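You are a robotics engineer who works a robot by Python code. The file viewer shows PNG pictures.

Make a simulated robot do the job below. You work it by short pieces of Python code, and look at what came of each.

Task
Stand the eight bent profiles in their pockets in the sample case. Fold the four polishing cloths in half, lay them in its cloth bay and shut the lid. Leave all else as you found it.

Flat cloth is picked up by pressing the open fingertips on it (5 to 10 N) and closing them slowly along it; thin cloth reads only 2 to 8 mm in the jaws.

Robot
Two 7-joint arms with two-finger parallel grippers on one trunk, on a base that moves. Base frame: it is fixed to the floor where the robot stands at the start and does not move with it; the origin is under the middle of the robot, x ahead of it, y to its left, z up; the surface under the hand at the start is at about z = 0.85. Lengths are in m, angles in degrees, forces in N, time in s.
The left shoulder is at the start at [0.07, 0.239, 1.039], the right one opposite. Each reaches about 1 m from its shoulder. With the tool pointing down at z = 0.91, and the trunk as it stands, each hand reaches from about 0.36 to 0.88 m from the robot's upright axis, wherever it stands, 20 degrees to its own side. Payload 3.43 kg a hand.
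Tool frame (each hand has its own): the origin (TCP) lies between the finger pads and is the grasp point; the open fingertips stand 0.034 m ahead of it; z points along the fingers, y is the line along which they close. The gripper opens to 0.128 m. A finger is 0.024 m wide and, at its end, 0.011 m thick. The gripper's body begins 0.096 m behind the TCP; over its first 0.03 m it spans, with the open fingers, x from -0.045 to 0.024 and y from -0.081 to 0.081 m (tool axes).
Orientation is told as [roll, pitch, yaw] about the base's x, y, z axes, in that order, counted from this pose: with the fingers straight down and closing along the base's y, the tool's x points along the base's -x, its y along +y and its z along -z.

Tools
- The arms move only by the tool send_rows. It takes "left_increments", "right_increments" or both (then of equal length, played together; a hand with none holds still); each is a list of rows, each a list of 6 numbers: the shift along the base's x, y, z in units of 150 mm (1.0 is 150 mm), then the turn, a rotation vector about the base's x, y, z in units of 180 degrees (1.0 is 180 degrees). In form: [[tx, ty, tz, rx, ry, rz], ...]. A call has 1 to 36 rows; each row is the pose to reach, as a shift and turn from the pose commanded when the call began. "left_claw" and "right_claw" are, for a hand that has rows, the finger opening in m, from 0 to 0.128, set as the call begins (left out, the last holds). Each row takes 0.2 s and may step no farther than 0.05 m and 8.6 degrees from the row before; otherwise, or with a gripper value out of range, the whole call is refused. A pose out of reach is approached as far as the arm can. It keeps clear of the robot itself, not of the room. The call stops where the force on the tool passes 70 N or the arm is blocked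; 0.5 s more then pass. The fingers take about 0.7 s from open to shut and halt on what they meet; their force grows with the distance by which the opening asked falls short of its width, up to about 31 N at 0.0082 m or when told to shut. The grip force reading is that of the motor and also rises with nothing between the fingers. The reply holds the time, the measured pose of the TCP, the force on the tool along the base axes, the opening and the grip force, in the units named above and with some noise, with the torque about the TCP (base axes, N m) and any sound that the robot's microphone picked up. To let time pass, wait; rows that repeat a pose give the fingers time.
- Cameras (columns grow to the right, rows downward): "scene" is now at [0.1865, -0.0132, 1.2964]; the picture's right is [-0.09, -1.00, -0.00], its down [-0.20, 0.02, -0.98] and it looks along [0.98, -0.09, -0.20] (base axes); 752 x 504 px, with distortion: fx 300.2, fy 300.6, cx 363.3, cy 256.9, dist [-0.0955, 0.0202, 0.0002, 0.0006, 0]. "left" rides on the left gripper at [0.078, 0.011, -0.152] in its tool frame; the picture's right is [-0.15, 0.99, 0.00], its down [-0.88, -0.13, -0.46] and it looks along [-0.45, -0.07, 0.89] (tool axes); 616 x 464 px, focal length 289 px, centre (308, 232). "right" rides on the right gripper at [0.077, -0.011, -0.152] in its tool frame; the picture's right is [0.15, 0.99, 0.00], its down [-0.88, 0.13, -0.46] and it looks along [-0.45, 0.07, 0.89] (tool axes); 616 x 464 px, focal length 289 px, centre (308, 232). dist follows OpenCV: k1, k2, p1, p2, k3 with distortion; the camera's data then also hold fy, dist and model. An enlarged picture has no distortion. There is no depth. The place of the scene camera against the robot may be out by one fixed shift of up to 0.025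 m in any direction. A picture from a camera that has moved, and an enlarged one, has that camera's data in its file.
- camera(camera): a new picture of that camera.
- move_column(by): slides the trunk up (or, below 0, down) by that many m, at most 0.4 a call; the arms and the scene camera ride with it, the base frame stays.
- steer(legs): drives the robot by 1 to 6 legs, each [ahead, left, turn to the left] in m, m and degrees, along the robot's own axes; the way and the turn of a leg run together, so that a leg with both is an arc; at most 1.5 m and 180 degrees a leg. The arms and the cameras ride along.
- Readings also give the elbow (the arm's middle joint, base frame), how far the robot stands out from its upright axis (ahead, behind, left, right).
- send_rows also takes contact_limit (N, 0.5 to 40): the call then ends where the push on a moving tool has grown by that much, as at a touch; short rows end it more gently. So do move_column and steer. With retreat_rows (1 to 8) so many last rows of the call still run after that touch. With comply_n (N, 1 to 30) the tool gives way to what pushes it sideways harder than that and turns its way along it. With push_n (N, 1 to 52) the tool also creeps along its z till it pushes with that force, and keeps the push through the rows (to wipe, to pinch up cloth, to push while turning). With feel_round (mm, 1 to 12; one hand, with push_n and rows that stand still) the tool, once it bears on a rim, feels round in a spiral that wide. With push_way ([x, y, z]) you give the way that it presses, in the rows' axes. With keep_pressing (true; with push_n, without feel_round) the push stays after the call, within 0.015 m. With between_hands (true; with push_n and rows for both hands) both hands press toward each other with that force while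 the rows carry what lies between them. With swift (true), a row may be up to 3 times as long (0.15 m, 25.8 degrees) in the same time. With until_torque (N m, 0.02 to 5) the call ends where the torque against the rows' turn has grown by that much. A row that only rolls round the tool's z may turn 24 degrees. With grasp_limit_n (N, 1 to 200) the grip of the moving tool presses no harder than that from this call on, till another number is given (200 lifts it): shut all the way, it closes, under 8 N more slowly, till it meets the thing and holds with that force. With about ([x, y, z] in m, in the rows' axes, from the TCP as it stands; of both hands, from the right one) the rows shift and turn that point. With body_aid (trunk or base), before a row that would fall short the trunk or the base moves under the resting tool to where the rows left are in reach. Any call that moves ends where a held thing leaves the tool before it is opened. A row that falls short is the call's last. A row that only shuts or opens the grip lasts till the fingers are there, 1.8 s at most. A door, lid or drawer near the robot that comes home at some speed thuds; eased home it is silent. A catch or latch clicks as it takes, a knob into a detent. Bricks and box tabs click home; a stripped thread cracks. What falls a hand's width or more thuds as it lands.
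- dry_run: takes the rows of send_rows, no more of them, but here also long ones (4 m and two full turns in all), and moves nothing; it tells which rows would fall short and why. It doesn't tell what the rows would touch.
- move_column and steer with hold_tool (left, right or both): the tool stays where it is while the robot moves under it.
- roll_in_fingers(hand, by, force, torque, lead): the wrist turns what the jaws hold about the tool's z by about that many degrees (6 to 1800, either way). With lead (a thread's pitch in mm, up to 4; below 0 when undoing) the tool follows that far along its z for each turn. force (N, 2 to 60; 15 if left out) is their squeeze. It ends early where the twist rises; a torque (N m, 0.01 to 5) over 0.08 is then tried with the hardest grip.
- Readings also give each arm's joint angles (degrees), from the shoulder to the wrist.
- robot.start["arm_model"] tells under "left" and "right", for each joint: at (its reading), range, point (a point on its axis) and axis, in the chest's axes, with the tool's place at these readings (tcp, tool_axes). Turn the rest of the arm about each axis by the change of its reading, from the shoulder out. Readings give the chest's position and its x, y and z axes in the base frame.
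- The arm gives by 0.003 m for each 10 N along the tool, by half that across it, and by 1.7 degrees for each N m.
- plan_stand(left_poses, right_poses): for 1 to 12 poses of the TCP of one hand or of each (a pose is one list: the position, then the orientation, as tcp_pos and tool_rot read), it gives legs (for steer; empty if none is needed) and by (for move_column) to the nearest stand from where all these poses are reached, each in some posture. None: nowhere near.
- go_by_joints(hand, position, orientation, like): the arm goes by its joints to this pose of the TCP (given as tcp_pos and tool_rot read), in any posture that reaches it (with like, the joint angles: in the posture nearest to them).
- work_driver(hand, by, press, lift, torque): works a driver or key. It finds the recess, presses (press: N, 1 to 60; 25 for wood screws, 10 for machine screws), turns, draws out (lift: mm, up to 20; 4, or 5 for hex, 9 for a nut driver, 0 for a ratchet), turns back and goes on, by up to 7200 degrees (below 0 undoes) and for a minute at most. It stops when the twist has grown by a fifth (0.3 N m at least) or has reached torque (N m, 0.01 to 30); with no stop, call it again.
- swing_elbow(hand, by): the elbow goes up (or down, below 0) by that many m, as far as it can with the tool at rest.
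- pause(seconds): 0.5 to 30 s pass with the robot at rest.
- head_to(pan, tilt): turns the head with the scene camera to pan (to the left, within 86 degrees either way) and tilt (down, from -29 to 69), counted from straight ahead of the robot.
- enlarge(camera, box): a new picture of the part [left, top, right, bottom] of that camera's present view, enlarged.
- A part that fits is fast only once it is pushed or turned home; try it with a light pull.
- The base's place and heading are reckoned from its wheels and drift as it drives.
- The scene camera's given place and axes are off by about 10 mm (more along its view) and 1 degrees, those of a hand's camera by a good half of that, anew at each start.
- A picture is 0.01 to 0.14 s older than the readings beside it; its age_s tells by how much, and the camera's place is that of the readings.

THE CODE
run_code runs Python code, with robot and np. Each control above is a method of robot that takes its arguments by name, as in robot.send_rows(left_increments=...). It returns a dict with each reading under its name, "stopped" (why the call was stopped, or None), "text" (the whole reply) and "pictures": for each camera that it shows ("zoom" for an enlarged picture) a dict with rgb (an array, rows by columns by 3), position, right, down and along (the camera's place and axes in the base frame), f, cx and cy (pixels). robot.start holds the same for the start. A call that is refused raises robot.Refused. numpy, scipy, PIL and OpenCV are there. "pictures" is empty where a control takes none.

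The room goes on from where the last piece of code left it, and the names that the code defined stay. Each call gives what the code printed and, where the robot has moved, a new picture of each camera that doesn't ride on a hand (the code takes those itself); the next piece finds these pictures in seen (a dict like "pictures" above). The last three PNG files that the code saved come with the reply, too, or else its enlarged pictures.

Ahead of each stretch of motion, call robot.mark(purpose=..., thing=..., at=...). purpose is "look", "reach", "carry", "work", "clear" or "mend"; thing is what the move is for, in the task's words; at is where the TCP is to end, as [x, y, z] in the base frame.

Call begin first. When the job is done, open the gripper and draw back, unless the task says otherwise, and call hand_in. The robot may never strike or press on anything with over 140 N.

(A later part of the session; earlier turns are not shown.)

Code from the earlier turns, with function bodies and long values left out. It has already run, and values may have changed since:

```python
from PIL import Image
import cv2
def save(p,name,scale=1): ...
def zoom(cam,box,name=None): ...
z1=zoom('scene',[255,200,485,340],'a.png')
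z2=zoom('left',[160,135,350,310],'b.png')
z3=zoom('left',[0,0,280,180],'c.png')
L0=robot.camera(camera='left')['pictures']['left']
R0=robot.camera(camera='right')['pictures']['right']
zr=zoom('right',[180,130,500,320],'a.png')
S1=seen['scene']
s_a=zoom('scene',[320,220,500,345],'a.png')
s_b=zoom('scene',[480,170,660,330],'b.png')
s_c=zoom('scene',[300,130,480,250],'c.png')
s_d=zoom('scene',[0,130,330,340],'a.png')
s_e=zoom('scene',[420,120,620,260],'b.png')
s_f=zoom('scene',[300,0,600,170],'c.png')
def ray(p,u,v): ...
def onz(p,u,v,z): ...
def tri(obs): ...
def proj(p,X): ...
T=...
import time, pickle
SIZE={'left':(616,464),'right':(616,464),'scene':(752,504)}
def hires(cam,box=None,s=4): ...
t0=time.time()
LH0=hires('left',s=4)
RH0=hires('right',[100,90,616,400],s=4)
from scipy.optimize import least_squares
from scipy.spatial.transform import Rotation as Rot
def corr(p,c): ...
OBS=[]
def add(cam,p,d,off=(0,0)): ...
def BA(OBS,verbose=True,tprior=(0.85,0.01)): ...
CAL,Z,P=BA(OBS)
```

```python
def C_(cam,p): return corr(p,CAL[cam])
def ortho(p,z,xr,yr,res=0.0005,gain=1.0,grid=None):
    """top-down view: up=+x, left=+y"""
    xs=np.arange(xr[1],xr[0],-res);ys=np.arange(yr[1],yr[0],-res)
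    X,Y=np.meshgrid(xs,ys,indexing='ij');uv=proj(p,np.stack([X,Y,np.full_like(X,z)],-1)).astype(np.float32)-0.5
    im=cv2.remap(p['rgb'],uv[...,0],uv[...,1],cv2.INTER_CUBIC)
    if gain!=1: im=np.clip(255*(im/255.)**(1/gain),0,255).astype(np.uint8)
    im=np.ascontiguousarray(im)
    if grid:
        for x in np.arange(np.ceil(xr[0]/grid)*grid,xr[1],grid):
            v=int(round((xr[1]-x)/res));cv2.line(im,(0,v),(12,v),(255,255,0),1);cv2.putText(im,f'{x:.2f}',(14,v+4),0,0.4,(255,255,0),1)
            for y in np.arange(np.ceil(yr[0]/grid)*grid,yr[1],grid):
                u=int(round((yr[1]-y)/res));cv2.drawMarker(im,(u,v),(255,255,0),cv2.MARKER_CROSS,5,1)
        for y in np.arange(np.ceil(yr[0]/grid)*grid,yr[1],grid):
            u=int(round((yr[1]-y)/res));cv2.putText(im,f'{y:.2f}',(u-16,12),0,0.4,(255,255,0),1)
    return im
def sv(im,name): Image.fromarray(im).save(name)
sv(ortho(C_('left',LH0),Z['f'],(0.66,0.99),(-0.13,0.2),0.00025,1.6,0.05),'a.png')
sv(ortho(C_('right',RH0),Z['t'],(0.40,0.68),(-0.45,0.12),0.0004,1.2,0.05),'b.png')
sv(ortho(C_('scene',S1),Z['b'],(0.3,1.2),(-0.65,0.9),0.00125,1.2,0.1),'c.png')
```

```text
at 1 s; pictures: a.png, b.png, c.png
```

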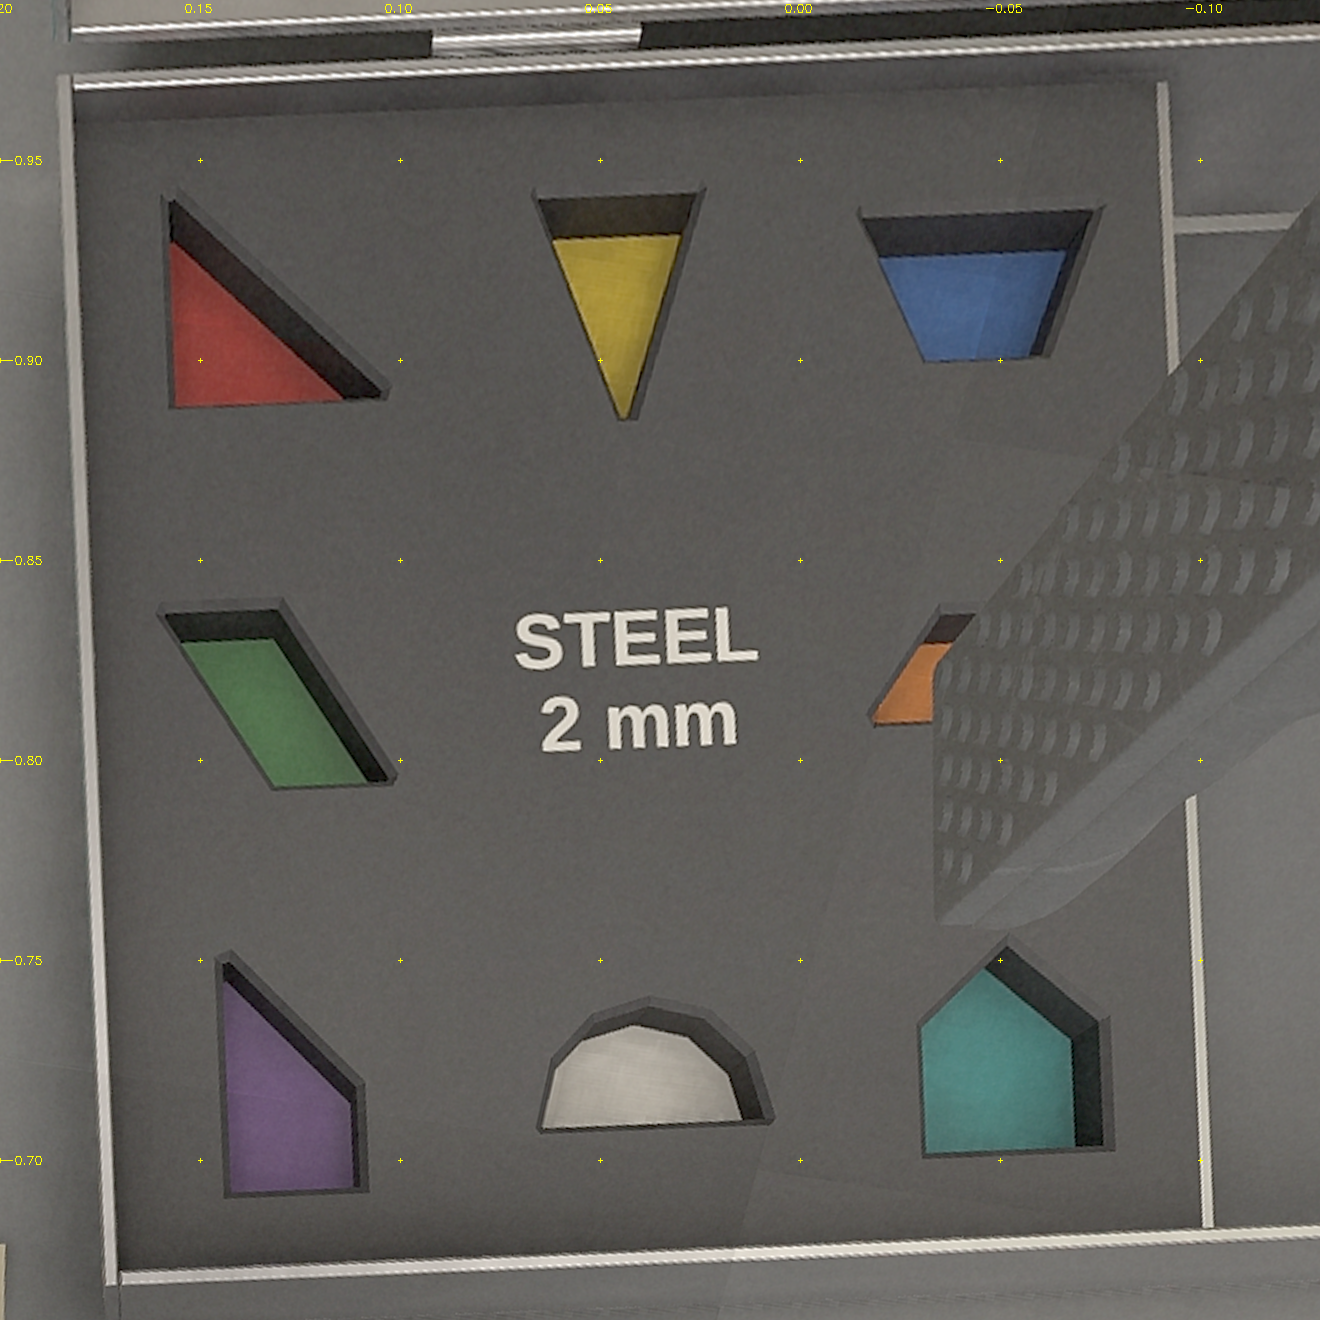

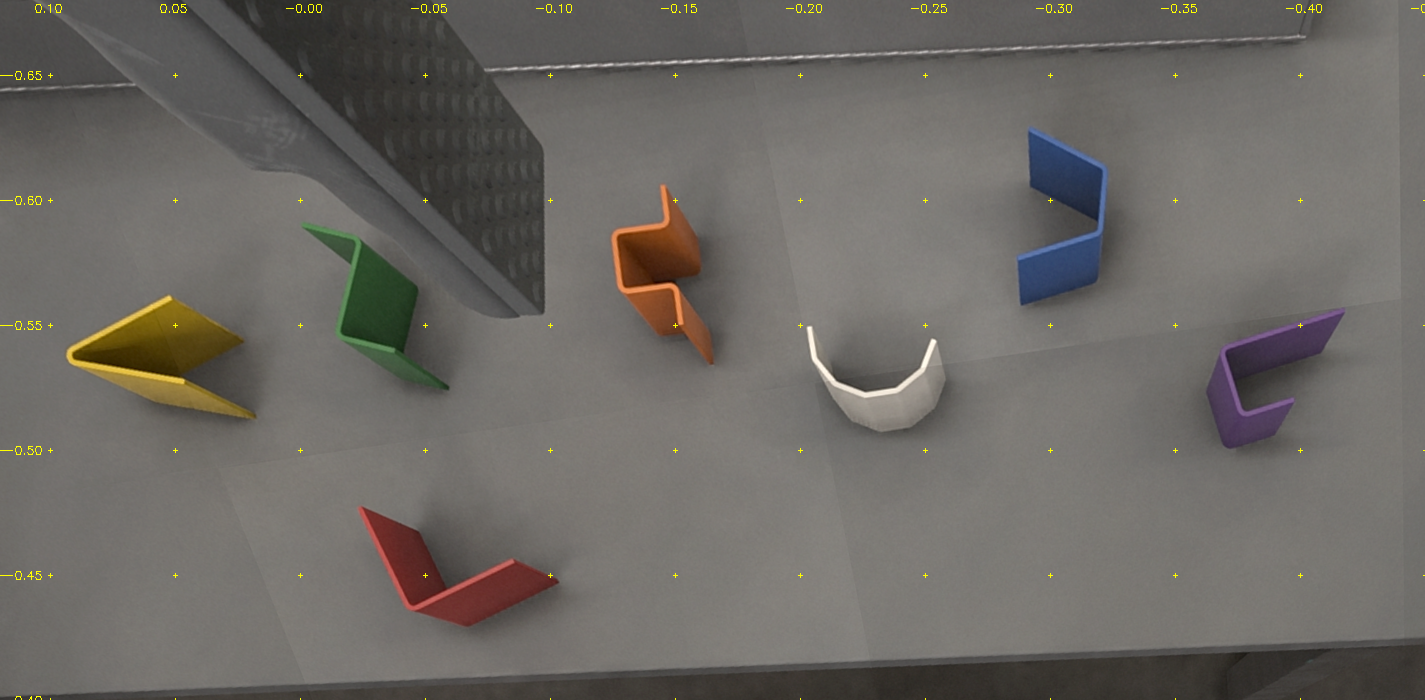

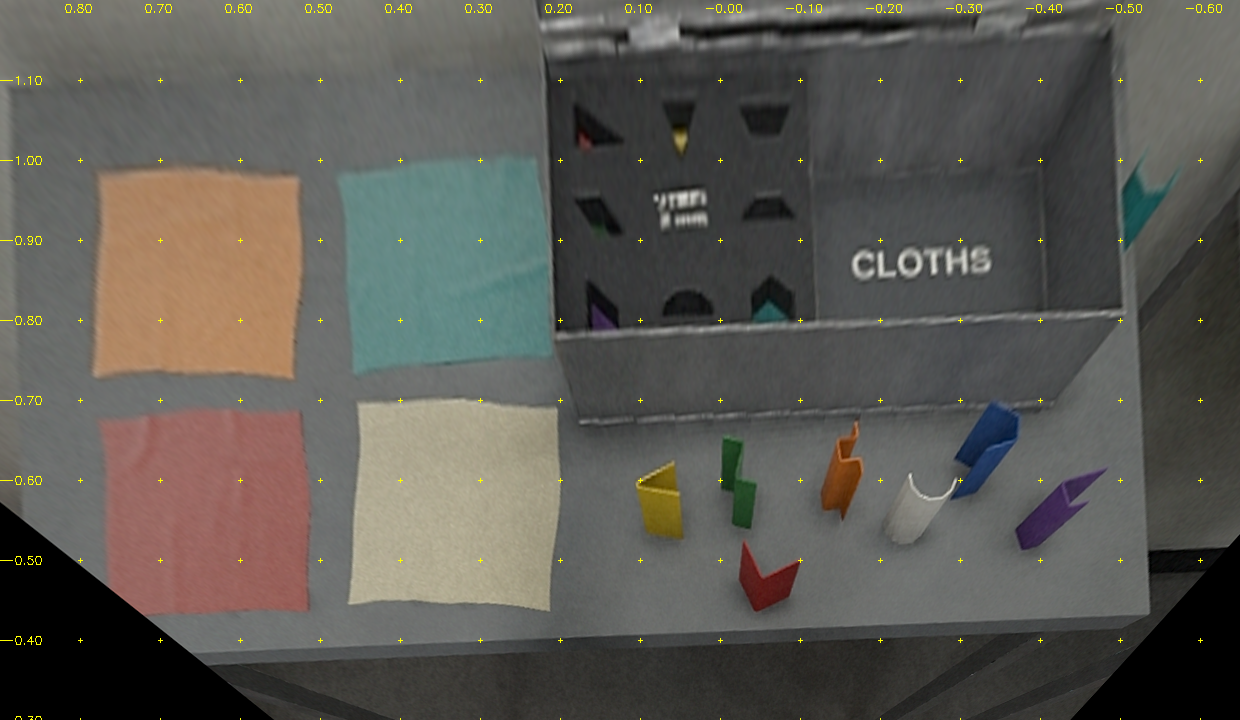

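```python
# lid
hingeL=np.array([*P['BL'],Z['r']]);hingeR=np.array([*P['BR'],Z['r']])
print('case yaw',np.degrees(np.arctan2(*(P['FL']-P['FR'])[::-1]))-90, np.linalg.norm(P['BL']-P['FL']),np.linalg.norm(P['FL']-P['FR']))
for nm,a,b in [('TL',(38,101),(66,108)),('TR',(696,102),(676,116)),('handleL',(322,72),(314,77)),('handleR',(432,72),(420,78))]:
    print(nm,tri([(C_('scene',z1),*a),(C_('scene',s_f),*b)]))
    o,d=ray(C_('scene',s_f),*b)
    for x in (0.96,0.98,1.0,1.02,1.04,1.06): print('   ',x,o+d*(x-o[0])/d[0])
R0m=np.diag([-1.,1,-1])
def Rm(rpy): return Rot.from_euler('xyz',rpy,degrees=True).as_matrix()@R0m
def rpy(R): return Rot.from_matrix(R@R0m.T).as_euler('xyz',degrees=True)
rp=[[0.54,-0.39,0.90,0,0,-72],[0.71,0.128,0.94,0,0,2],[0.58,-0.30,0.90,0,0,63],[0.92,-0.065,0.94,0,0,-20],[0.58,-0.135,0.9,0,0,97],[0.825,-0.048,0.94,0,0,2],[0.522,-0.23,0.9,0,0,84],[0.735,0.037,0.94,0,0,-88],[0.885,-0.475,0.9,0,0,-27],[0.715,-0.054,0.94,0,0,-178]]
lp=[[0.465,-0.03,0.9,0,0,26],[0.92,0.154,0.94,0,0,2],[0.555,0.062,0.9,0,0,-61],[0.925,0.058,0.94,0,0,23],[0.565,-0.02,0.9,0,0,-11],[0.815,0.13,0.94,0,0,2]]
print(robot.plan_stand(left_poses=lp,right_poses=rp)['text'])
print(robot.plan_stand(right_poses=rp)['text'])
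print(robot.plan_stand(right_poses=lp)['text'])
print(robot.plan_stand(left_poses=lp)['text'])
```

```text
case yaw 2.268923457408391 0.2957083088564782 0.5845889732816896
TL (array([0.9655, 0.1765, 1.208 ]), [0.6, 0.6])
    0.96 [0.96   0.176  1.2083]
    0.98 [0.98   0.1801 1.208 ]
    1.0 [1.     0.1841 1.2078]
    1.02 [1.02   0.1882 1.2075]
    1.04 [1.04   0.1923 1.2072]
    1.06 [1.06   0.1964 1.207 ]
TR (array([ 1.0026, -0.3782,  1.2067]), [0.5, 0.5])
    0.96 [ 0.96   -0.3579  1.2073]
    0.98 [ 0.98   -0.3672  1.2071]
    1.0 [ 1.     -0.3765  1.2068]
    1.02 [ 1.02   -0.3858  1.2065]
    1.04 [ 1.04   -0.3951  1.2062]
    1.06 [ 1.06   -0.4043  1.2059]
handleL (array([ 0.9891, -0.0487,  1.2312]), [1.0, 1.0])
    0.96 [ 0.96   -0.0456  1.231 ]
    0.98 [ 0.98   -0.0471  1.2313]
    1.0 [ 1.     -0.0485  1.2316]
    1.02 [ 1.02   -0.05    1.2319]
    1.04 [ 1.04   -0.0515  1.2322]
    1.06 [ 1.06   -0.053   1.2325]
handleR (array([ 0.9941, -0.1426,  1.2313]), [0.1, 0.1])
    0.96 [ 0.96   -0.1361  1.2308]
    0.98 [ 0.98   -0.1399  1.2311]
    1.0 [ 1.     -0.1436  1.2314]
    1.02 [ 1.02   -0.1473  1.2317]
    1.04 [ 1.04   -0.1511  1.232 ]
    1.06 [ 1.06   -0.1548  1.2323]
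legs: [[0.375, 0.0, 0.0]]
by: 0.4
legs: [[0.375, 0.0, 0.0]]
by: 0.4
legs: [[0.375, 0.075, 0.0]]
by: 0.4
legs: [[0.225, 0.075, 0.0], [0.0, 0.0, -15.0]]
by: 0.2
at 1 s; pictures: scene
```

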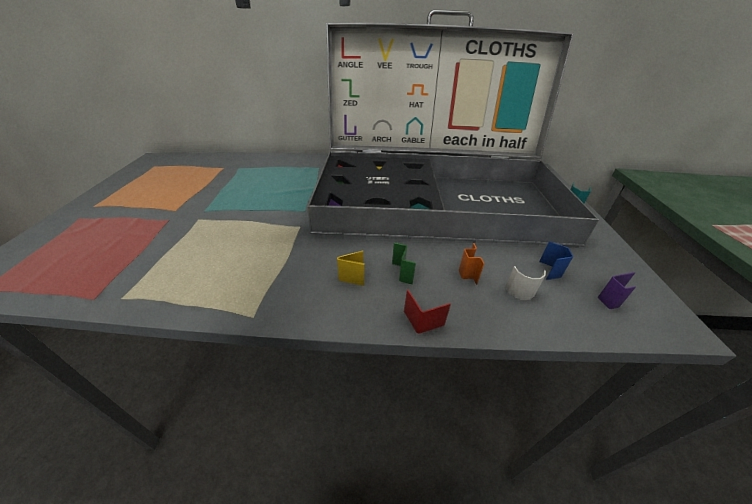

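```python
AM=robot.start['arm_model']
def rotm(a,t):
    K=np.array([[0,-a[2],a[1]],[a[2],0,-a[0]],[-a[1],a[0],0]]);return np.eye(3)+np.sin(t)*K+(1-np.cos(t))*K@K
ARM={}
for h in('left','right'):
    m=AM[h];ax=np.array(m['axis']);ax/=np.linalg.norm(ax,axis=1)[:,None]
    U,_,Vt=np.linalg.svd(np.array(m['tool_axes']).T)
    ARM[h]=dict(at=np.radians(m['at']),rng=np.radians(m['range']),pt=np.array(m['point']),ax=ax,tcp=np.array(m['tcp']),R=U@Vt)
def fk(h,q,full=False):
    m=ARM[h];R=np.eye(3);t=np.zeros(3);pts=[];axs=[]
    for i in range(7):
        pts.append(R@m['pt'][i]+t);axs.append(R@m['ax'][i])
        Ri=rotm(m['ax'][i],q[i]-m['at'][i]);t=t+R@(m['pt'][i]-Ri@m['pt'][i]);R=R@Ri
    p=R@m['tcp']+t;Rt=R@m['R']
    if full: return p,Rt,np.array(pts),np.array(axs)
    return p,Rt
def ik(h,p,R,q0,it=60,center=0.0):
    m=ARM[h];q=np.array(q0,float);lo,hi=m['rng'].T;mid=(lo+hi)/2;hw=(hi-lo)/2
    for k in range(it):
        pp,RR,pts,axs=fk(h,q,True)
        e=np.r_[p-pp,0.3*Rot.from_matrix(R@RR.T).as_rotvec()]
        J=np.vstack([np.cross(axs,pp-pts).T,0.3*axs.T])
        Jp=J.T@np.linalg.inv(J@J.T+1e-4*np.eye(6))
        dq=Jp@e
        if center and k<it-8:
            u=(q-mid)/hw;dq+=(np.eye(7)-Jp@J)@(-center*u**5)
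        n=np.abs(dq).max()
        if n>0.3:dq*=0.3/n
        q=np.clip(q+dq,lo,hi)
        if not center and np.linalg.norm(e)<1e-5:break
    pp,RR=fk(h,q);err=np.linalg.norm(np.r_[p-pp,0.3*Rot.from_matrix(R@RR.T).as_rotvec()])
    return q,err,np.degrees(np.minimum(q-lo,hi-q)).min()
def Ryt(yaw,tilt=0,lean=0):
    """yaw about z; tilt>0: fingers point toward the hand's 'forward' (away from camera side); lean about forward axis"""
    return Rot.from_euler('z',yaw,degrees=True).as_matrix()@Rot.from_euler('y',-tilt,degrees=True).as_matrix()@Rot.from_euler('x',lean,degrees=True).as_matrix()@R0m
print(Ryt(0,25)[:,2])
for h in ARM:
    p,R,pts,axs=fk(h,ARM[h]['at'],True);print(h,np.linalg.norm(pts[3]-pts[1]),np.linalg.norm(pts[5]-pts[3]),np.linalg.norm(p-pts[5]))
    p,R,pts,axs=fk(h,np.zeros(7),True);print(pts,p,R)
grasp={ # name: pick xy, pick yaw, place xy, place yaw, tilt
'gutter':((0.535,-0.39),-72,(0.705,0.128),2,0),
'trough':((0.58,-0.30),63,(0.92,-0.065),-20,25),
'trough2':((0.622,-0.305),107,(0.92,-0.025),24,25),
'hat':((0.575,-0.132),97,(0.828,-0.048),2,0),
'arch':((0.522,-0.23),84,(0.735,0.037),-88,0),
'arch2':((0.522,-0.23),-96,(0.735,0.037),92,0),
'gable':((0.885,-0.475),-27,(0.715,-0.054),-178,0),
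'gable2':((0.885,-0.475),153,(0.715,-0.054),2,0),
'angle':((0.462,-0.03),26,(0.917,0.154),2,25),
'vee':((0.555,0.062),-61,(0.925,0.058),23,25),
'vee2':((0.53,0.057),-103,(0.925,0.031),-19,25),
'zed':((0.565,-0.02),-11,(0.815,0.13),2,0)}
qs={h:np.radians(robot.start[h+'_joint angles']) for h in ARM}
def chk(h,dx,dy,dz,name):
    a,ya,b,yb,t=grasp[name];c=np.array([0.0036+dx,-0.0009+dy,1.0386+dz]);out=[]
    for xy,y,z in((a,ya,0.902),(b,yb,0.945)):
        q,e,m=ik(h,np.r_[xy,z]-c,Ryt(y,t),qs[h],80,0.3);out.append(f'{e*1000:.0f}/{m:.0f}')
    return name+':'+','.join(out)
for dx,dy,dz in[(0.12,0,0.1),(0.12,-0.05,0.25),(0.18,-0.05,0.25),(0.18,-0.05,0.35),(0.22,-0.05,0.35)]:
    print(dx,dy,dz)
    for h in ARM: print('  ',h,[chk(h,dx,dy,dz,n) for n in grasp])
```

```text
[ 0.4226  0.     -0.9063]
left 0.42956546648910215 0.3382036960176515 0.2360041736919074
[[ 0.0664  0.1641  0.0005]
 [ 0.0664  0.2403  0.0005]
 [ 0.0668  0.2402 -0.128 ]
 [ 0.1005  0.24   -0.4277]
 [ 0.0682  0.2399 -0.5356]
 [ 0.0691  0.2396 -0.7645]
 [ 0.0693  0.2397 -0.8195]] [ 0.0698  0.2395 -1.0005] [[-1.      0.      0.0034]
 [ 0.      1.     -0.0008]
 [-0.0034 -0.0008 -1.    ]]
right 0.4295925744237207 0.3381549496902271 0.23600478808702163
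[[ 0.0664 -0.1624  0.0007]
 [ 0.0664 -0.2386  0.0007]
 [ 0.0668 -0.2387 -0.1278]
 [ 0.1005 -0.239  -0.4275]
 [ 0.0682 -0.2391 -0.5353]
 [ 0.069  -0.2393 -0.7642]
 [ 0.0691 -0.2393 -0.8192]] [ 0.0697 -0.2393 -1.0002] [[-1.      0.0001  0.0034]
 [ 0.0001  1.     -0.0008]
 [-0.0034 -0.0008 -1.    ]]
0.12 0 0.1
   left ['gutter:170/0,0/29', 'trough:164/0,0/27', 'trough2:220/0,0/22', 'hat:2/0,0/24', 'arch:23/0,0/29', 'arch2:0/8,0/9', 'gable:381/6,0/29', 'gable2:365/0,0/30', 'angle:0/3,0/37', 'vee:0/3,0/31', 'vee2:0/11,0/38', 'zed:0/26,0/27']
   right ['gutter:0/11,0/21', 'trough:83/0,0/34', 'trough2:344/0,0/27', 'hat:69/0,0/29', 'arch:27/0,0/32', 'arch2:0/4,130/0', 'gable:0/25,0/33', 'gable2:808/0,0/32', 'angle:97/0,0/9', 'vee:0/14,0/28', 'vee2:0/16,0/21', 'zed:0/22,0/13']
0.12 -0.05 0.25
   left ['gutter:89/0,0/33', 'trough:87/0,0/32', 'trough2:164/0,0/27', 'hat:56/0,0/30', 'arch:92/0,0/33', 'arch2:0/15,0/11', 'gable:375/0,0/34', 'gable2:329/0,0/33', 'angle:0/4,0/44', 'vee:0/9,0/36', 'vee2:0/16,0/42', 'zed:0/26,0/32']
   right ['gutter:0/14,0/14', 'trough:2/0,0/26', 'trough2:366/0,0/30', 'hat:20/0,0/29', 'arch:0/6,0/25', 'arch2:0/10,131/0', 'gable:0/29,0/37', 'gable2:787/0,0/37', 'angle:0/4,107/0', 'vee:0/8,0/19', 'vee2:0/10,0/12', 'zed:0/32,0/1']
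0.18 -0.05 0.25
   left ['gutter:90/0,0/29', 'trough:87/0,0/37', 'trough2:121/0,0/31', 'hat:92/0,0/33', 'arch:165/0,0/34', 'arch2:0/12,0/3', 'gable:356/5,0/34', 'gable2:314/0,0/34', 'angle:9/0,0/41', 'vee:0/0,0/33', 'vee2:0/7,0/45', 'zed:0/17,0/33']
   right ['gutter:0/5,0/15', 'trough:0/4,0/31', 'trough2:339/0,0/36', 'hat:0/7,0/34', 'arch:0/1,0/27', 'arch2:0/1,74/0', 'gable:0/39,0/37', 'gable2:726/0,0/37', 'angle:12/0,0/6', 'vee:0/5,0/25', 'vee2:0/8,0/18', 'zed:0/23,0/10']
0.18 -0.05 0.35
   left ['gutter:93/0,0/35', 'trough:91/0,0/34', 'trough2:183/0,0/30', 'hat:182/0,0/33', 'arch:223/0,0/35', 'arch2:0/14,0/13', 'gable:357/5,0/35', 'gable2:372/0,0/34', 'angle:23/0,0/46', 'vee:0/11,0/36', 'vee2:0/17,0/45', 'zed:0/25,0/36']
   right ['gutter:0/14,0/15', 'trough:0/10,0/29', 'trough2:364/0,0/33', 'hat:0/8,0/32', 'arch:0/11,0/26', 'arch2:0/11,80/0', 'gable:0/36,0/39', 'gable2:749/0,0/38', 'angle:0/4,0/1', 'vee:0/7,0/22', 'vee2:0/9,0/15', 'zed:0/31,0/7']
0.22 -0.05 0.35
   left ['gutter:92/0,0/28', 'trough:80/0,0/37', 'trough2:162/0,0/31', 'hat:193/0,0/35', 'arch:261/0,0/35', 'arch2:0/13,240/0', 'gable:416/0,0/35', 'gable2:357/0,0/33', 'angle:37/0,0/44', 'vee:0/7,0/33', 'vee2:0/12,0/47', 'zed:0/20,0/36']
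   right ['gutter:0/9,0/15', 'trough:0/11,0/31', 'trough2:329/0,0/36', 'hat:0/14,0/35', 'arch:0/6,0/27', 'arch2:0/6,40/0', 'gable:0/43,0/38', 'gable2:712/0,0/39', 'angle:0/3,0/6', 'vee:0/5,0/25', 'vee2:0/8,0/18', 'zed:0/27,0/11']
at 1 s; pictures: none, as the robot has not moved
```

```python
seqs={'right':[('tr',(0.58,-0.30),-117,(0.92,-0.065),-200,-22),('hat',(0.575,-0.132),-83,(0.828,-0.048),-178,0),('arch',(0.522,-0.23),-276,(0.735,0.037),-88,0),('gut',(0.535,-0.39),-72,(0.705,0.128),2,0),('gab',(0.885,-0.475),-27,(0.715,-0.054),-178,0)],
'left':[('ang',(0.462,-0.03),26,(0.917,0.154),2,17),('vee',(0.555,0.062),-61,(0.925,0.058),23,20),('zed',(0.565,-0.02),-11,(0.815,0.13),2,0)]}
def simseq(h,dx,dy,dz):
    c=np.array([0.0036+dx,-0.0009+dy,1.0386+dz]);q=qs[h].copy()
    cur=np.r_[np.array(robot.start[h+'_tcp_pos'])+[dx,dy,dz],0,0];out=[]
    for n,a,ya,b,yb,t in seqs[h]:
        for tg in(np.r_[a,0.902,ya,t],np.r_[b,1.0,yb,t]):
            we=0;wm=99
            for s in np.linspace(0,1,13)[1:]:
                x=cur+(tg-cur)*s;q,e,m=ik(h,x[:3]-c,Ryt(x[3],x[4]),q,16,0.15);we=max(we,e);wm=min(wm,m)
            el=fk(h,q,True)[2][3]+c
            out.append(f'{n} err{we*1000:.0f} m{m:.0f} q{np.degrees(q).round().astype(int)} el{el.round(2)}');cur=tg
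    return out
for st in[(0.12,-0.02,0.25),(0.15,-0.02,0.33)]:
    print(st)
    for h in seqs: print('\n'.join(simseq(h,*st)))
```

```text
(0.12, -0.02, 0.25)
tr err0 m17 q[  67   69  -94  127 -111   53   -2] el[ 0.36 -0.65  1.22]
tr err0 m31 q[  87    8  -97   63 -111   77   79] el[ 0.62 -0.29  1.26]
hat err0 m22 q[  79   32 -104  122 -108   79   -4] el[ 0.56 -0.46  1.21]
hat err0 m33 q[ 89  11 -98  68 -87  82  55] el[ 0.62 -0.31  1.28]
arch err22 m0 q[  50   48  -71  134 -117   99  172] el[ 0.44 -0.55  1.1 ]
arch err0 m30 q[  91    7 -100   82  -88   81  -17] el[ 0.62 -0.28  1.29]
gut err0 m15 q[  71   71  -96  129 -110   76  -48] el[ 0.35 -0.66  1.23]
gut err0 m19 q[  90   -4  -99   76  -87   81 -102] el[ 0.61 -0.19  1.29]
gab err0 m24 q[  78   34  -93   39  -89   77 -148] el[ 0.56 -0.47  1.21]
gab err0 m34 q[ 90  19 -99  96 -90  81  74] el[ 0.61 -0.37  1.29]
ang err0 m13 q[  77    2 -111  131   60  -99  159] el[0.61 0.2  1.18]
ang err0 m40 q[ 84  25 -90  70  73 -75  50] el[0.59 0.37 1.25]
vee err0 m11 q[ 65  40 -92 133  52 -73  34] el[0.5  0.47 1.14]
vee err0 m32 q[ 83  11 -87  62  64 -83  76] el[0.61 0.27 1.24]
zed err0 m29 q[  77   17 -101  115   73  -82   90] el[0.6  0.31 1.19]
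zed err0 m31 q[ 87  26 -94  79  89 -84  55] el[0.59 0.38 1.27]
(0.15, -0.02, 0.33)
tr err0 m20 q[  54   67  -92  124 -123   48    0] el[ 0.38 -0.64  1.25]
tr err0 m33 q[  79   10  -96   68 -119   76   84] el[ 0.64 -0.3   1.29]
hat err0 m23 q[  69   32 -106  121 -119   77   -2] el[ 0.57 -0.46  1.23]
hat err0 m36 q[ 81  13 -97  73 -95  79  59] el[ 0.64 -0.32  1.3 ]
arch err0 m0 q[  36   47  -69  132 -130   97  172] el[ 0.42 -0.55  1.12]
arch err0 m30 q[  83    7 -101   86  -96   77  -12] el[ 0.65 -0.28  1.31]
gut err0 m18 q[  57   70  -94  126 -121   69  -46] el[ 0.37 -0.65  1.27]
gut err0 m19 q[  82   -4 -101   79  -96   79  -98] el[ 0.64 -0.2   1.31]
gab err0 m27 q[  71   36  -91   43  -91   71 -145] el[ 0.57 -0.48  1.25]
gab err0 m34 q[  80   20  -97   99 -101   81   78] el[ 0.63 -0.38  1.29]
ang err0 m10 q[  60    4 -112  126   45 -105  153] el[0.59 0.22 1.15]
ang err0 m43 q[ 76  27 -88  75  65 -72  54] el[0.61 0.38 1.28]
vee err0 m14 q[ 51  40 -92 130  40 -72  31] el[0.49 0.47 1.15]
vee err0 m32 q[ 73  12 -83  67  54 -83  79] el[0.63 0.28 1.25]
zed err0 m30 q[  65   17 -101  114   61  -84   90] el[0.6  0.31 1.19]
zed err0 m34 q[ 79  28 -92  84  81 -81  59] el[0.61 0.39 1.29]
at 1 s; pictures: none, as the robot has not moved
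```

```python
ST={}
def upd(r):
    for k,v in r.items():
        if k not in('pictures','text'): ST[k]=v
    return r
def brief(r,hs=('left','right')):
    print('t',r['t'],'stopped:',r['stopped'])
    for h in hs: print(' ',h,r[h+'_tcp_pos'],r[h+'_tool_rot'],'F',r[h+'_contact_force'],'T',r[h+'_torque'],'open',r[h+'_opening'],r[h+'_finger_force'],'q',r[h+'_joint angles'])
    known=('t:','left_','right_','trunk travel','robot x','stands out','chest ','head pan')
    for l in r['text'].split('\n'):
        if not l.startswith(known): print('  >>',l)
robot.mark(purpose='reach',thing='bent profiles',at=[0.56,-0.31,1.29])
r=upd(robot.move_column(by=0.28,hold_tool='both'));brief(r)
r=upd(robot.steer(legs=[[0.13,-0.02,0]]));print(r['text'])
```

```text
t 5.8 stopped: None
  left [0.6513, 0.1585, 1.2697] [0.1, 0.1, 0.0] F [-0.2, -0.1, -0.1] T [0.02, -0.04, 0.0] open 0.128 0.0 q [130.6, 21.8, -129.1, 84.7, 130.2, -76.5, 44.7]
  right [0.434, -0.292, 1.2877] [0.1, 0.1, -0.2] F [-0.2, -0.3, -0.1] T [0.03, -0.04, 0.01] open 0.128 0.0 q [154.6, 49.6, -135.9, 125.1, -54.0, 78.6, -124.4]
t: 7.8
left_tcp_pos: [0.7827, 0.1375, 1.2691]
left_tool_rot: [0.1, 0.3, 0.0]
left_contact_force: [-0.3, -0.3, 0.1]
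left_torque: [0.04, -0.05, 0.0]
left_opening: 0.128
left_finger_force: 0.1
left_joint angles: [130.6, 21.7, -129.0, 84.5, 130.3, -76.7, 44.6]
left_elbow: [0.522, 0.354, 1.566]
right_tcp_pos: [0.5657, -0.3129, 1.2875]
right_tool_rot: [0.1, 0.2, -0.2]
right_contact_force: [-0.3, -0.1, 0.2]
right_torque: [0.0, -0.06, -0.01]
right_opening: 0.128
right_finger_force: 0.2
right_joint angles: [154.6, 49.6, -135.8, 124.9, -53.9, 78.7, -124.5]
right_elbow: [0.347, -0.571, 1.573]
trunk travel left (down, up): [-0.797, 0.143]
robot x, y, heading: [0.1266, -0.0224, 0.3]
stands out: [0.71, 0.3, 0.46, 0.64]
chest position: [0.1359, -0.0216, 1.3161]
chest axes: [[1.0, -0.0003, -0.0052], [0.0003, 1.0, 0.0008], [0.0052, -0.0008, 1.0]]
head pan, tilt: [5.0, 39.9]
at 8 s; pictures: scene
```

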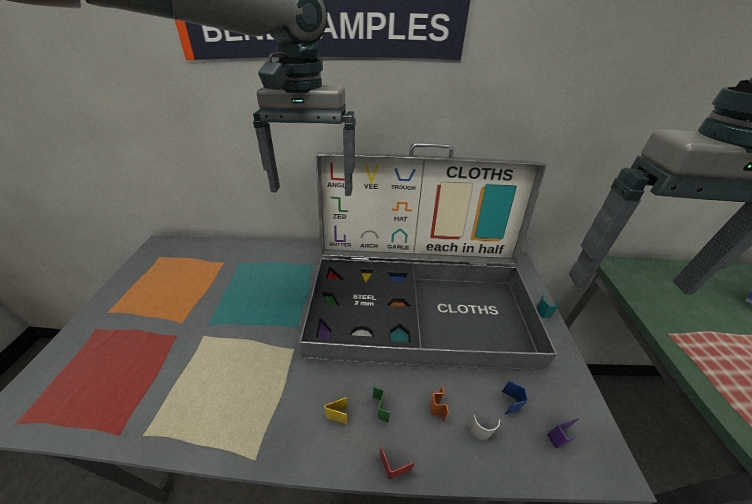

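```python
S2=seen['scene']
def boxof(cam,pts,m=12):
    p=robot.camera(camera=cam)['pictures'][cam];uv=proj(C_(cam,p),np.array(pts))
    return [uv[:,0].min()-m,uv[:,1].min()-m,uv[:,0].max()+m,uv[:,1].max()+m]
def show(cam,p,name,pts=None,gain=1.3,crop=None,s=1):
    im=np.clip(255*(p['rgb']/255.)**(1/gain),0,255).astype(np.uint8).copy()
    if pts:
        q=C_(cam,p)
        for k,X in pts.items():
            u,v=proj(q,X)
            if 0<=u<im.shape[1] and 0<=v<im.shape[0]: cv2.circle(im,(int(u),int(v)),2,(255,0,255),-1)
    if crop: im=im[crop[1]:crop[3],crop[0]:crop[2]]
    if s!=1: im=cv2.resize(im,None,fx=s,fy=s,interpolation=cv2.INTER_CUBIC)
    sv(im,name)
def allpts(): return {o[2]:np.r_[P[o[2][:-2]],Z[o[2][-1]]] for o in OBS}
LH1=hires('left',[80,0,420,250],4)
RH1=hires('right',[150,40,520,320],4)
show('left',LH1,'a.png',allpts());show('right',RH1,'b.png',allpts())
```

```text
at 8 s; pictures: a.png, b.png
```

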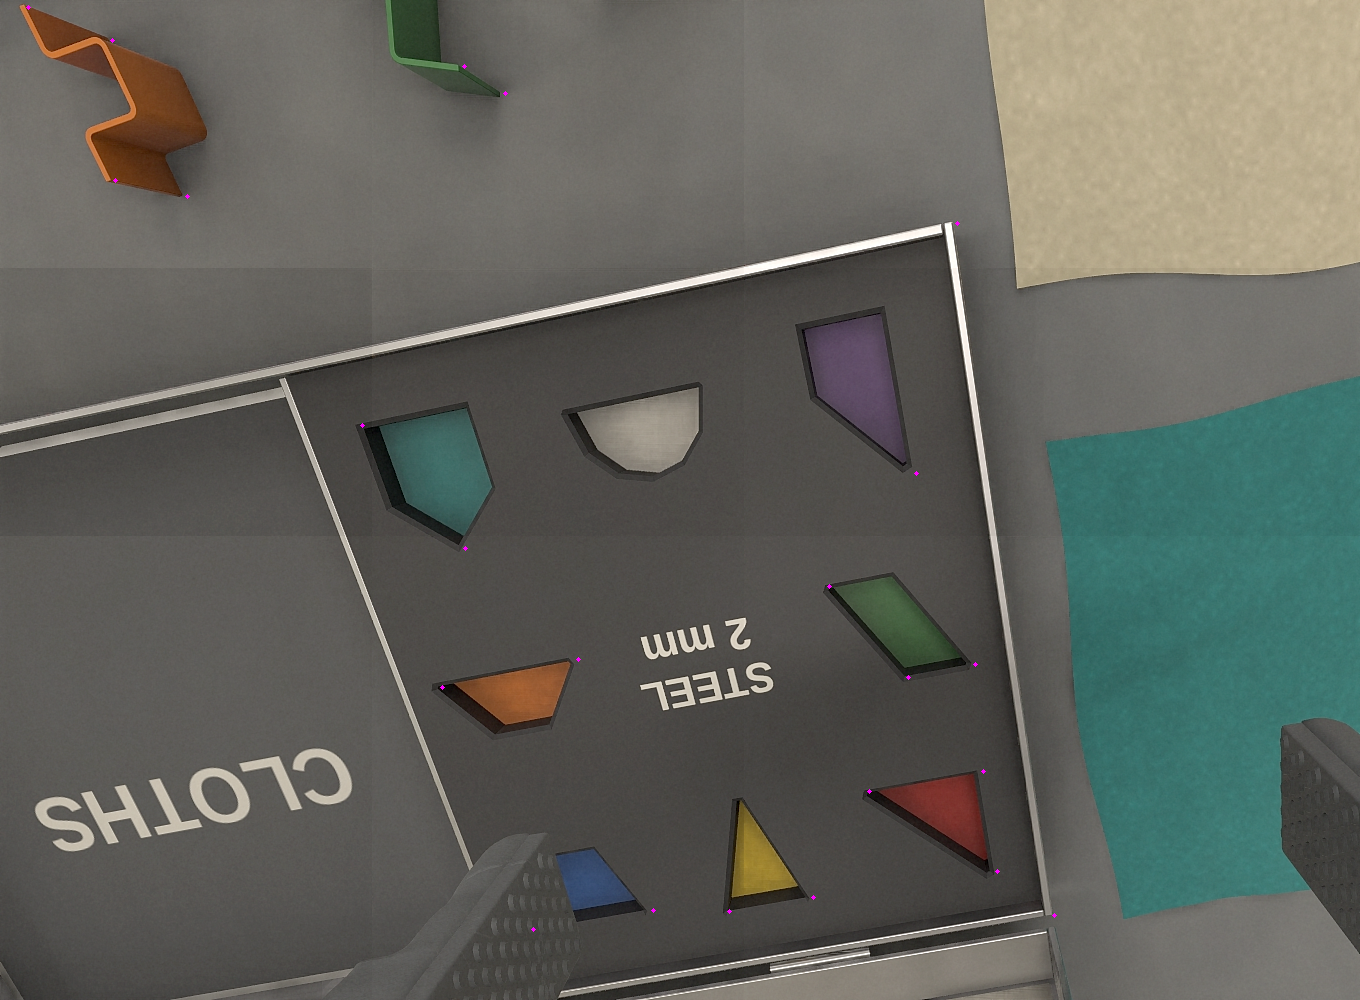

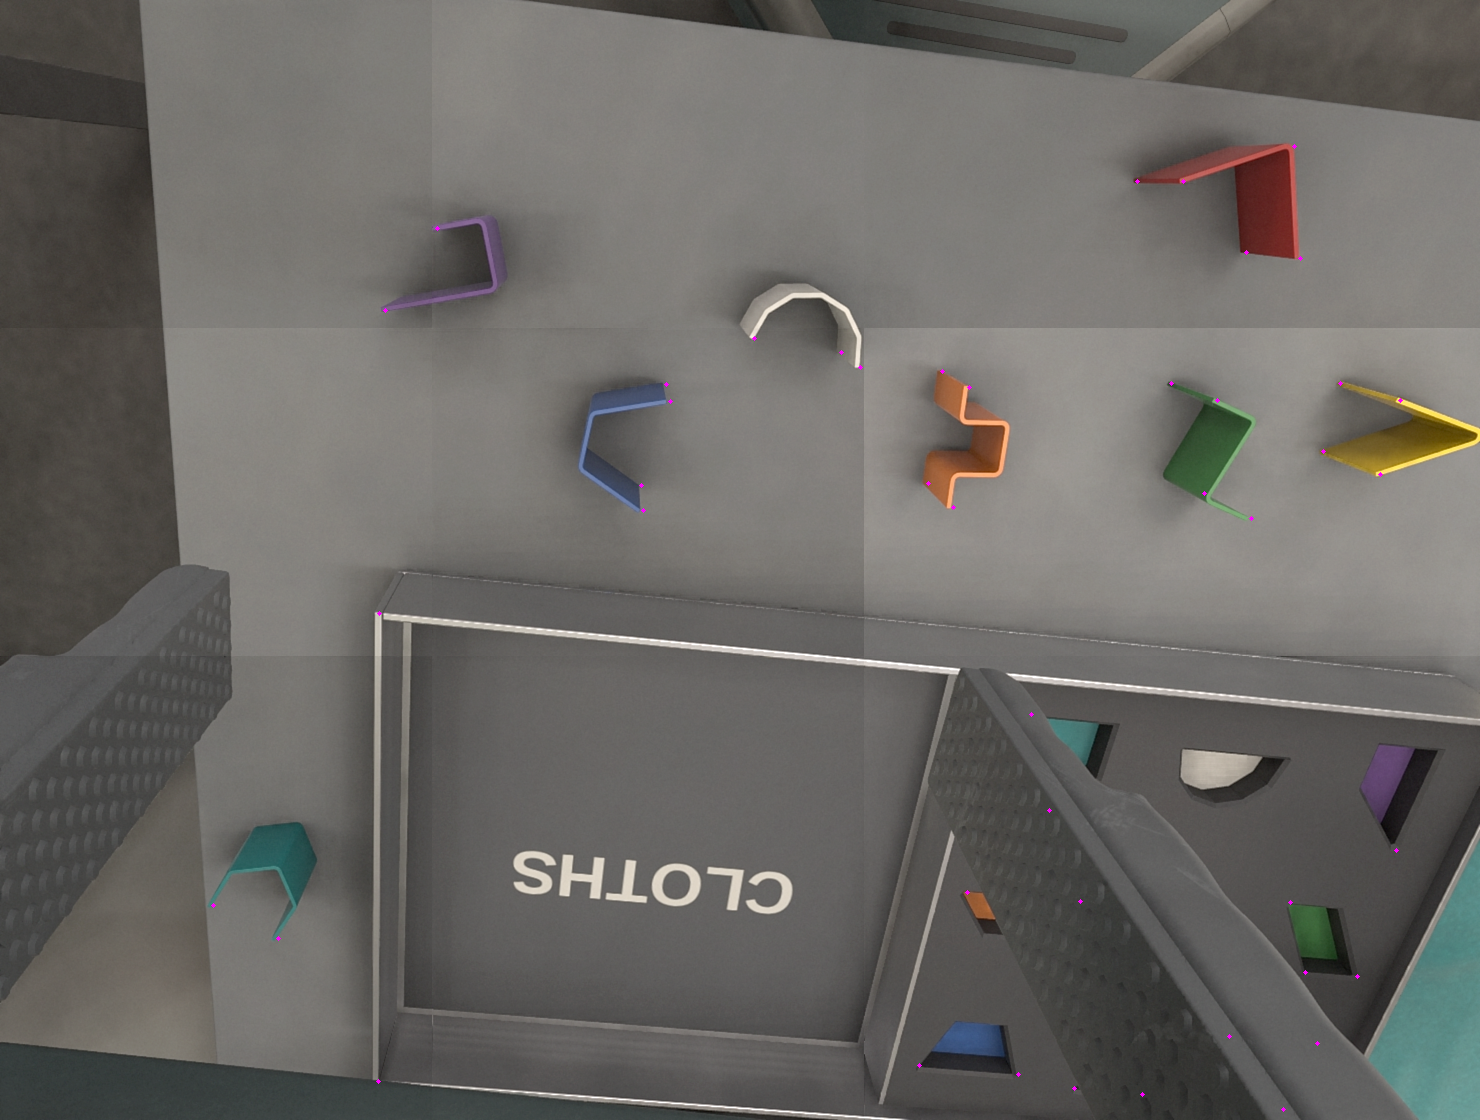

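```python
add('left',LH1,{'hat_n_t':(23,6),'hat_f_t':(109,180),'hat_f_b':(182,196),'zed_f_t':(459,66),'zed_f_b':(500,94),'FL_r':(953,222),'BL_r':(1051,916),'pgab_r_f':(356,425),'pgab_apex_f':(460,549),'pgut_tip_f':(910,474),'phat_l_f':(574,659),'phat_r_f':(433,686),'pzed_1_f':(972,665),'pzed_2_f':(903,679),'pzed_3_f':(824,586),'pred_c_f':(977,771),'pred_r_f':(862,793),'pred_tip_f':(993,874),'pvee_1_f':(724,912),'pvee_2_f':(809,899),'ptr_2_f':(649,911)})
add('right',RH1,{'red_c_t':(1291,146),'red_B_t':(1181,181),'red_B_b':(1135,181),'red_A_t':(1298,258),'red_A_b':(1243,252),'vee_n_t':(1397,400),'vee_n_b':(1338,383),'vee_f_t':(1378,474),'vee_f_b':(1321,451),'zed_n_t':(1215,401),'zed_n_b':(1168,383),'zed_f_t':(1249,517),
'hat_n_t':(965,387),'hat_n_b':(939,371),'hat_f_t':(950,507),'arch_r_t':(752,338),'arch_l_t':(857,367),'tr_n_t':(667,401),'tr_n_b':(664,384),'tr_f_t':(641,510),'gut_s_t':(434,228),'gut_l_t':(381,310),'FR_r':(377,613),'BR_r':(375,1081),'gab_r_t':(210,906),'gab_l_t':(276,938),'ptr_1_f':(917,1066),'ptr_2_f':(1016,1076),'pzed_1_f':(1355,977),'pzed_3_f':(1287,902),'pgut_tip_f':(1394,851)})
for o in OBS: o[1].setdefault('stand',1 if (o[1] is LH1 or o[1] is RH1) else 0)
def se2(p,d):
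    """move picture by stand error d=(dx,dy,dyaw,dz)"""
    R=rotm([0,0,1],d[2]);q=dict(p);q['position']=R@p['position']+[d[0],d[1],d[3]]
    for k in('right','down','along'): q[k]=R@p[k]
    return q
def BA(OBS,verbose=True,tprior=(0.85,0.02),ref=1,sigp=0.0005):
    names=sorted({o[2] for o in OBS})
    keys=sorted({n[:-2] for n in names}); lev=sorted({n[-1] for n in names})
    z0={'t':0.892,'b':0.842,'r':0.912,'f':0.9,'p':0.88,'u':0.93}
    pics={}
    for o in OBS: pics.setdefault(id(o[1]),[o[0],o[1],[]])[2].append(o)
    stands=sorted({p.get('stand',1) for c,p,L in pics.values()}-{ref})
    x0=[np.zeros(18),[z0[l] for l in lev]]
    for k in keys:
        o=[o for o in OBS if o[2][:-2]==k][0]; x0.append(onz(o[1],o[3],o[4],z0[o[2][-1]])[:2])
    n0=18+len(lev);n1=n0+2*len(keys);n2=n1+4*len(stands)
    x0=np.concatenate(x0+[np.zeros(4*len(stands)+6*len(pics))])
    ci={'left':0,'right':1,'scene':2}
    G=[(ci[c],p,np.array([n0+2*keys.index(o[2][:-2]) for o in L]),np.array([18+lev.index(o[2][-1]) for o in L]),np.array([o[3:5] for o in L],float),L) for c,p,L in pics.values()]
    sig=np.array(([0.004]*3+[0.008]*3)*2+[0.02]*3+[0.017]*3)
    def res(x):
        R=[]
        for j,(c,p,ix,iz,uv,L) in enumerate(G):
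            q=corr(p,x[6*c:6*c+6]+x[n2+6*j:n2+6*j+6]);s=p.get('stand',1)
            if s!=ref: i=n1+4*stands.index(s);q=se2(q,x[i:i+4])
            X=np.stack([x[ix],x[ix+1],x[iz]],1)
            R.append(((proj(q,X)-uv)/1.3).ravel())
        R.append(x[:18]/sig);R.append([(x[18+lev.index('b')]-tprior[0])/tprior[1]])
        R.append(x[n1:n2]/np.tile([0.004,0.004,0.005,0.0005],len(stands)))
        R.append(x[n2:]/np.tile([sigp]*3+[0.0012]*3,len(pics)))
        return np.concatenate(R)
    s=least_squares(res,x0,loss='soft_l1',x_scale=0.001,f_scale=1.5)
    x=s.x;C={k:x[6*i:6*i+6] for k,i in ci.items()};Z=dict(zip(lev,x[18:n0]));P={k:x[n0+2*i:n0+2*i+2] for i,k in enumerate(keys)}
    for j,g in enumerate(G):
        p=g[1];p['own']=x[n2+6*j:n2+6*j+6];st=p.get('stand',1)
        p['se2']=np.zeros(4) if st==ref else x[n1+4*stands.index(st):][:4]
    if verbose:
        sd=np.sqrt(np.diag(np.linalg.inv(s.jac.T@s.jac)))
        r=res(x);i=0
        for c,p,ix,iz,uv,L in G:
            e=r[i:i+2*len(L)].reshape(-1,2)*1.3;i+=2*len(L)
            print(L[0][0],len(L),'rms',np.sqrt((e**2).mean()).round(2),(p['own']*1000).round(1),[(o[2],v.round(1)) for o,v in zip(L,e) if np.linalg.norm(v)>4])
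        for k,i in ci.items(): print(k,(C[k][:3]*1000).round(1),np.degrees(C[k][3:]).round(2),'sd',(sd[6*i:6*i+3]*1000).round(1),np.degrees(sd[6*i+3:6*i+6]).round(2))
        print({k:round(float(v),4) for k,v in Z.items()},'sd',sd[18:n0],'stand',x[n1:n2],'pt sd',np.median(sd[n0:n1]))
    return C,Z,P
def C_(cam,p):
    q=corr(p,CAL[cam]+p.get('own',0))
    return se2(q,p['se2']) if 'se2' in p else q
CAL,Z,P=BA(OBS)
cen={'angle':(0.456,-0.054),'vee':(0.543,0.068),'zed':(0.565,-0.02),'hat':(0.578,-0.14),'arch':(0.535,-0.229),'trough':(0.602,-0.305),'gutter':(0.535,-0.393),'gable':(0.875,-0.472)}
def tile(cam,p,z,c,half=0.04,res=0.0002,gain=1.3): return ortho(C_(cam,p),z,(c[0]-half,c[0]+half-1e-7),(c[1]-half,c[1]+half-1e-7),res,gain)[:int(2*half/res),:int(2*half/res)]
T=[tile('right',RH1,Z['t'],c) if n!='vee' else tile('left',LH0,Z['t'],c) for n,c in cen.items()]
sv(np.vstack([np.hstack(T[:4]),np.hstack(T[4:])]),'a.png')
pcen={'angle':(0.914,0.13),'vee':(0.914,0.043),'zed':(0.816,0.13),'hat':(0.823,-0.049),'arch':(0.724,0.035),'trough':(0.918,-0.046),'gutter':(0.722,0.126),'gable':(0.728,-0.055)}
T=[tile('left',LH1 if n!='trough' else LH0,Z['f'],c,gain=1.8) for n,c in pcen.items()]
sv(np.vstack([np.hstack(T[:4]),np.hstack(T[4:])]),'b.png')
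```

```text
left 40 rms 0.73 [-0.1  0.  -0.1 -0.  -0.1  0.3] []
right 28 rms 0.68 [ 0.1  0.1  0.  -0.2  0.3 -0. ] []
scene 15 rms 0.78 [ 0.  -0.1  0.2  0.3 -0.2  0.2] []
scene 11 rms 0.71 [-0.   0.  -0.1  0.3  0.1 -0.4] []
scene 16 rms 1.4 [ 0.   0.1 -0.1 -0.7 -0.1  0.1] [('pgab_apex_f', array([-0.4, -4.5]))]
scene 1 rms 0.1 [ 0.  -0.  -0.   0.1  0.2  0. ] []
left 21 rms 0.57 [ 0.1  0.   0.2  0.2  0.3 -0.2] []
right 31 rms 0.41 [-0.  -0.1 -0.1  0.1 -0.2  0.1] []
left [-1.7  2.   0.8] [0.41 0.36 0.09] sd [3.9 3.3 3. ] [0.13 0.17 0.26]
right [ 2.1 -0.7 -1.2] [-0.1   0.27  0.12] sd [3.9 3.3 3.1] [0.14 0.17 0.26]
scene [-4.7 18.2  2.7] [-0.07 -0.33 -0.8 ] sd [3.8 4.8 3.3] [0.11 0.25 0.2 ]
{'b': 0.8402, 'f': 0.8975, 'r': 0.9092, 't': 0.8902} sd [0.0068 0.0063 0.0062 0.0063] stand [-0.0006 -0.0013 -0.0006  0.0001] pt sd 0.003762538192007676
at 8 s; pictures: a.png, b.png
```

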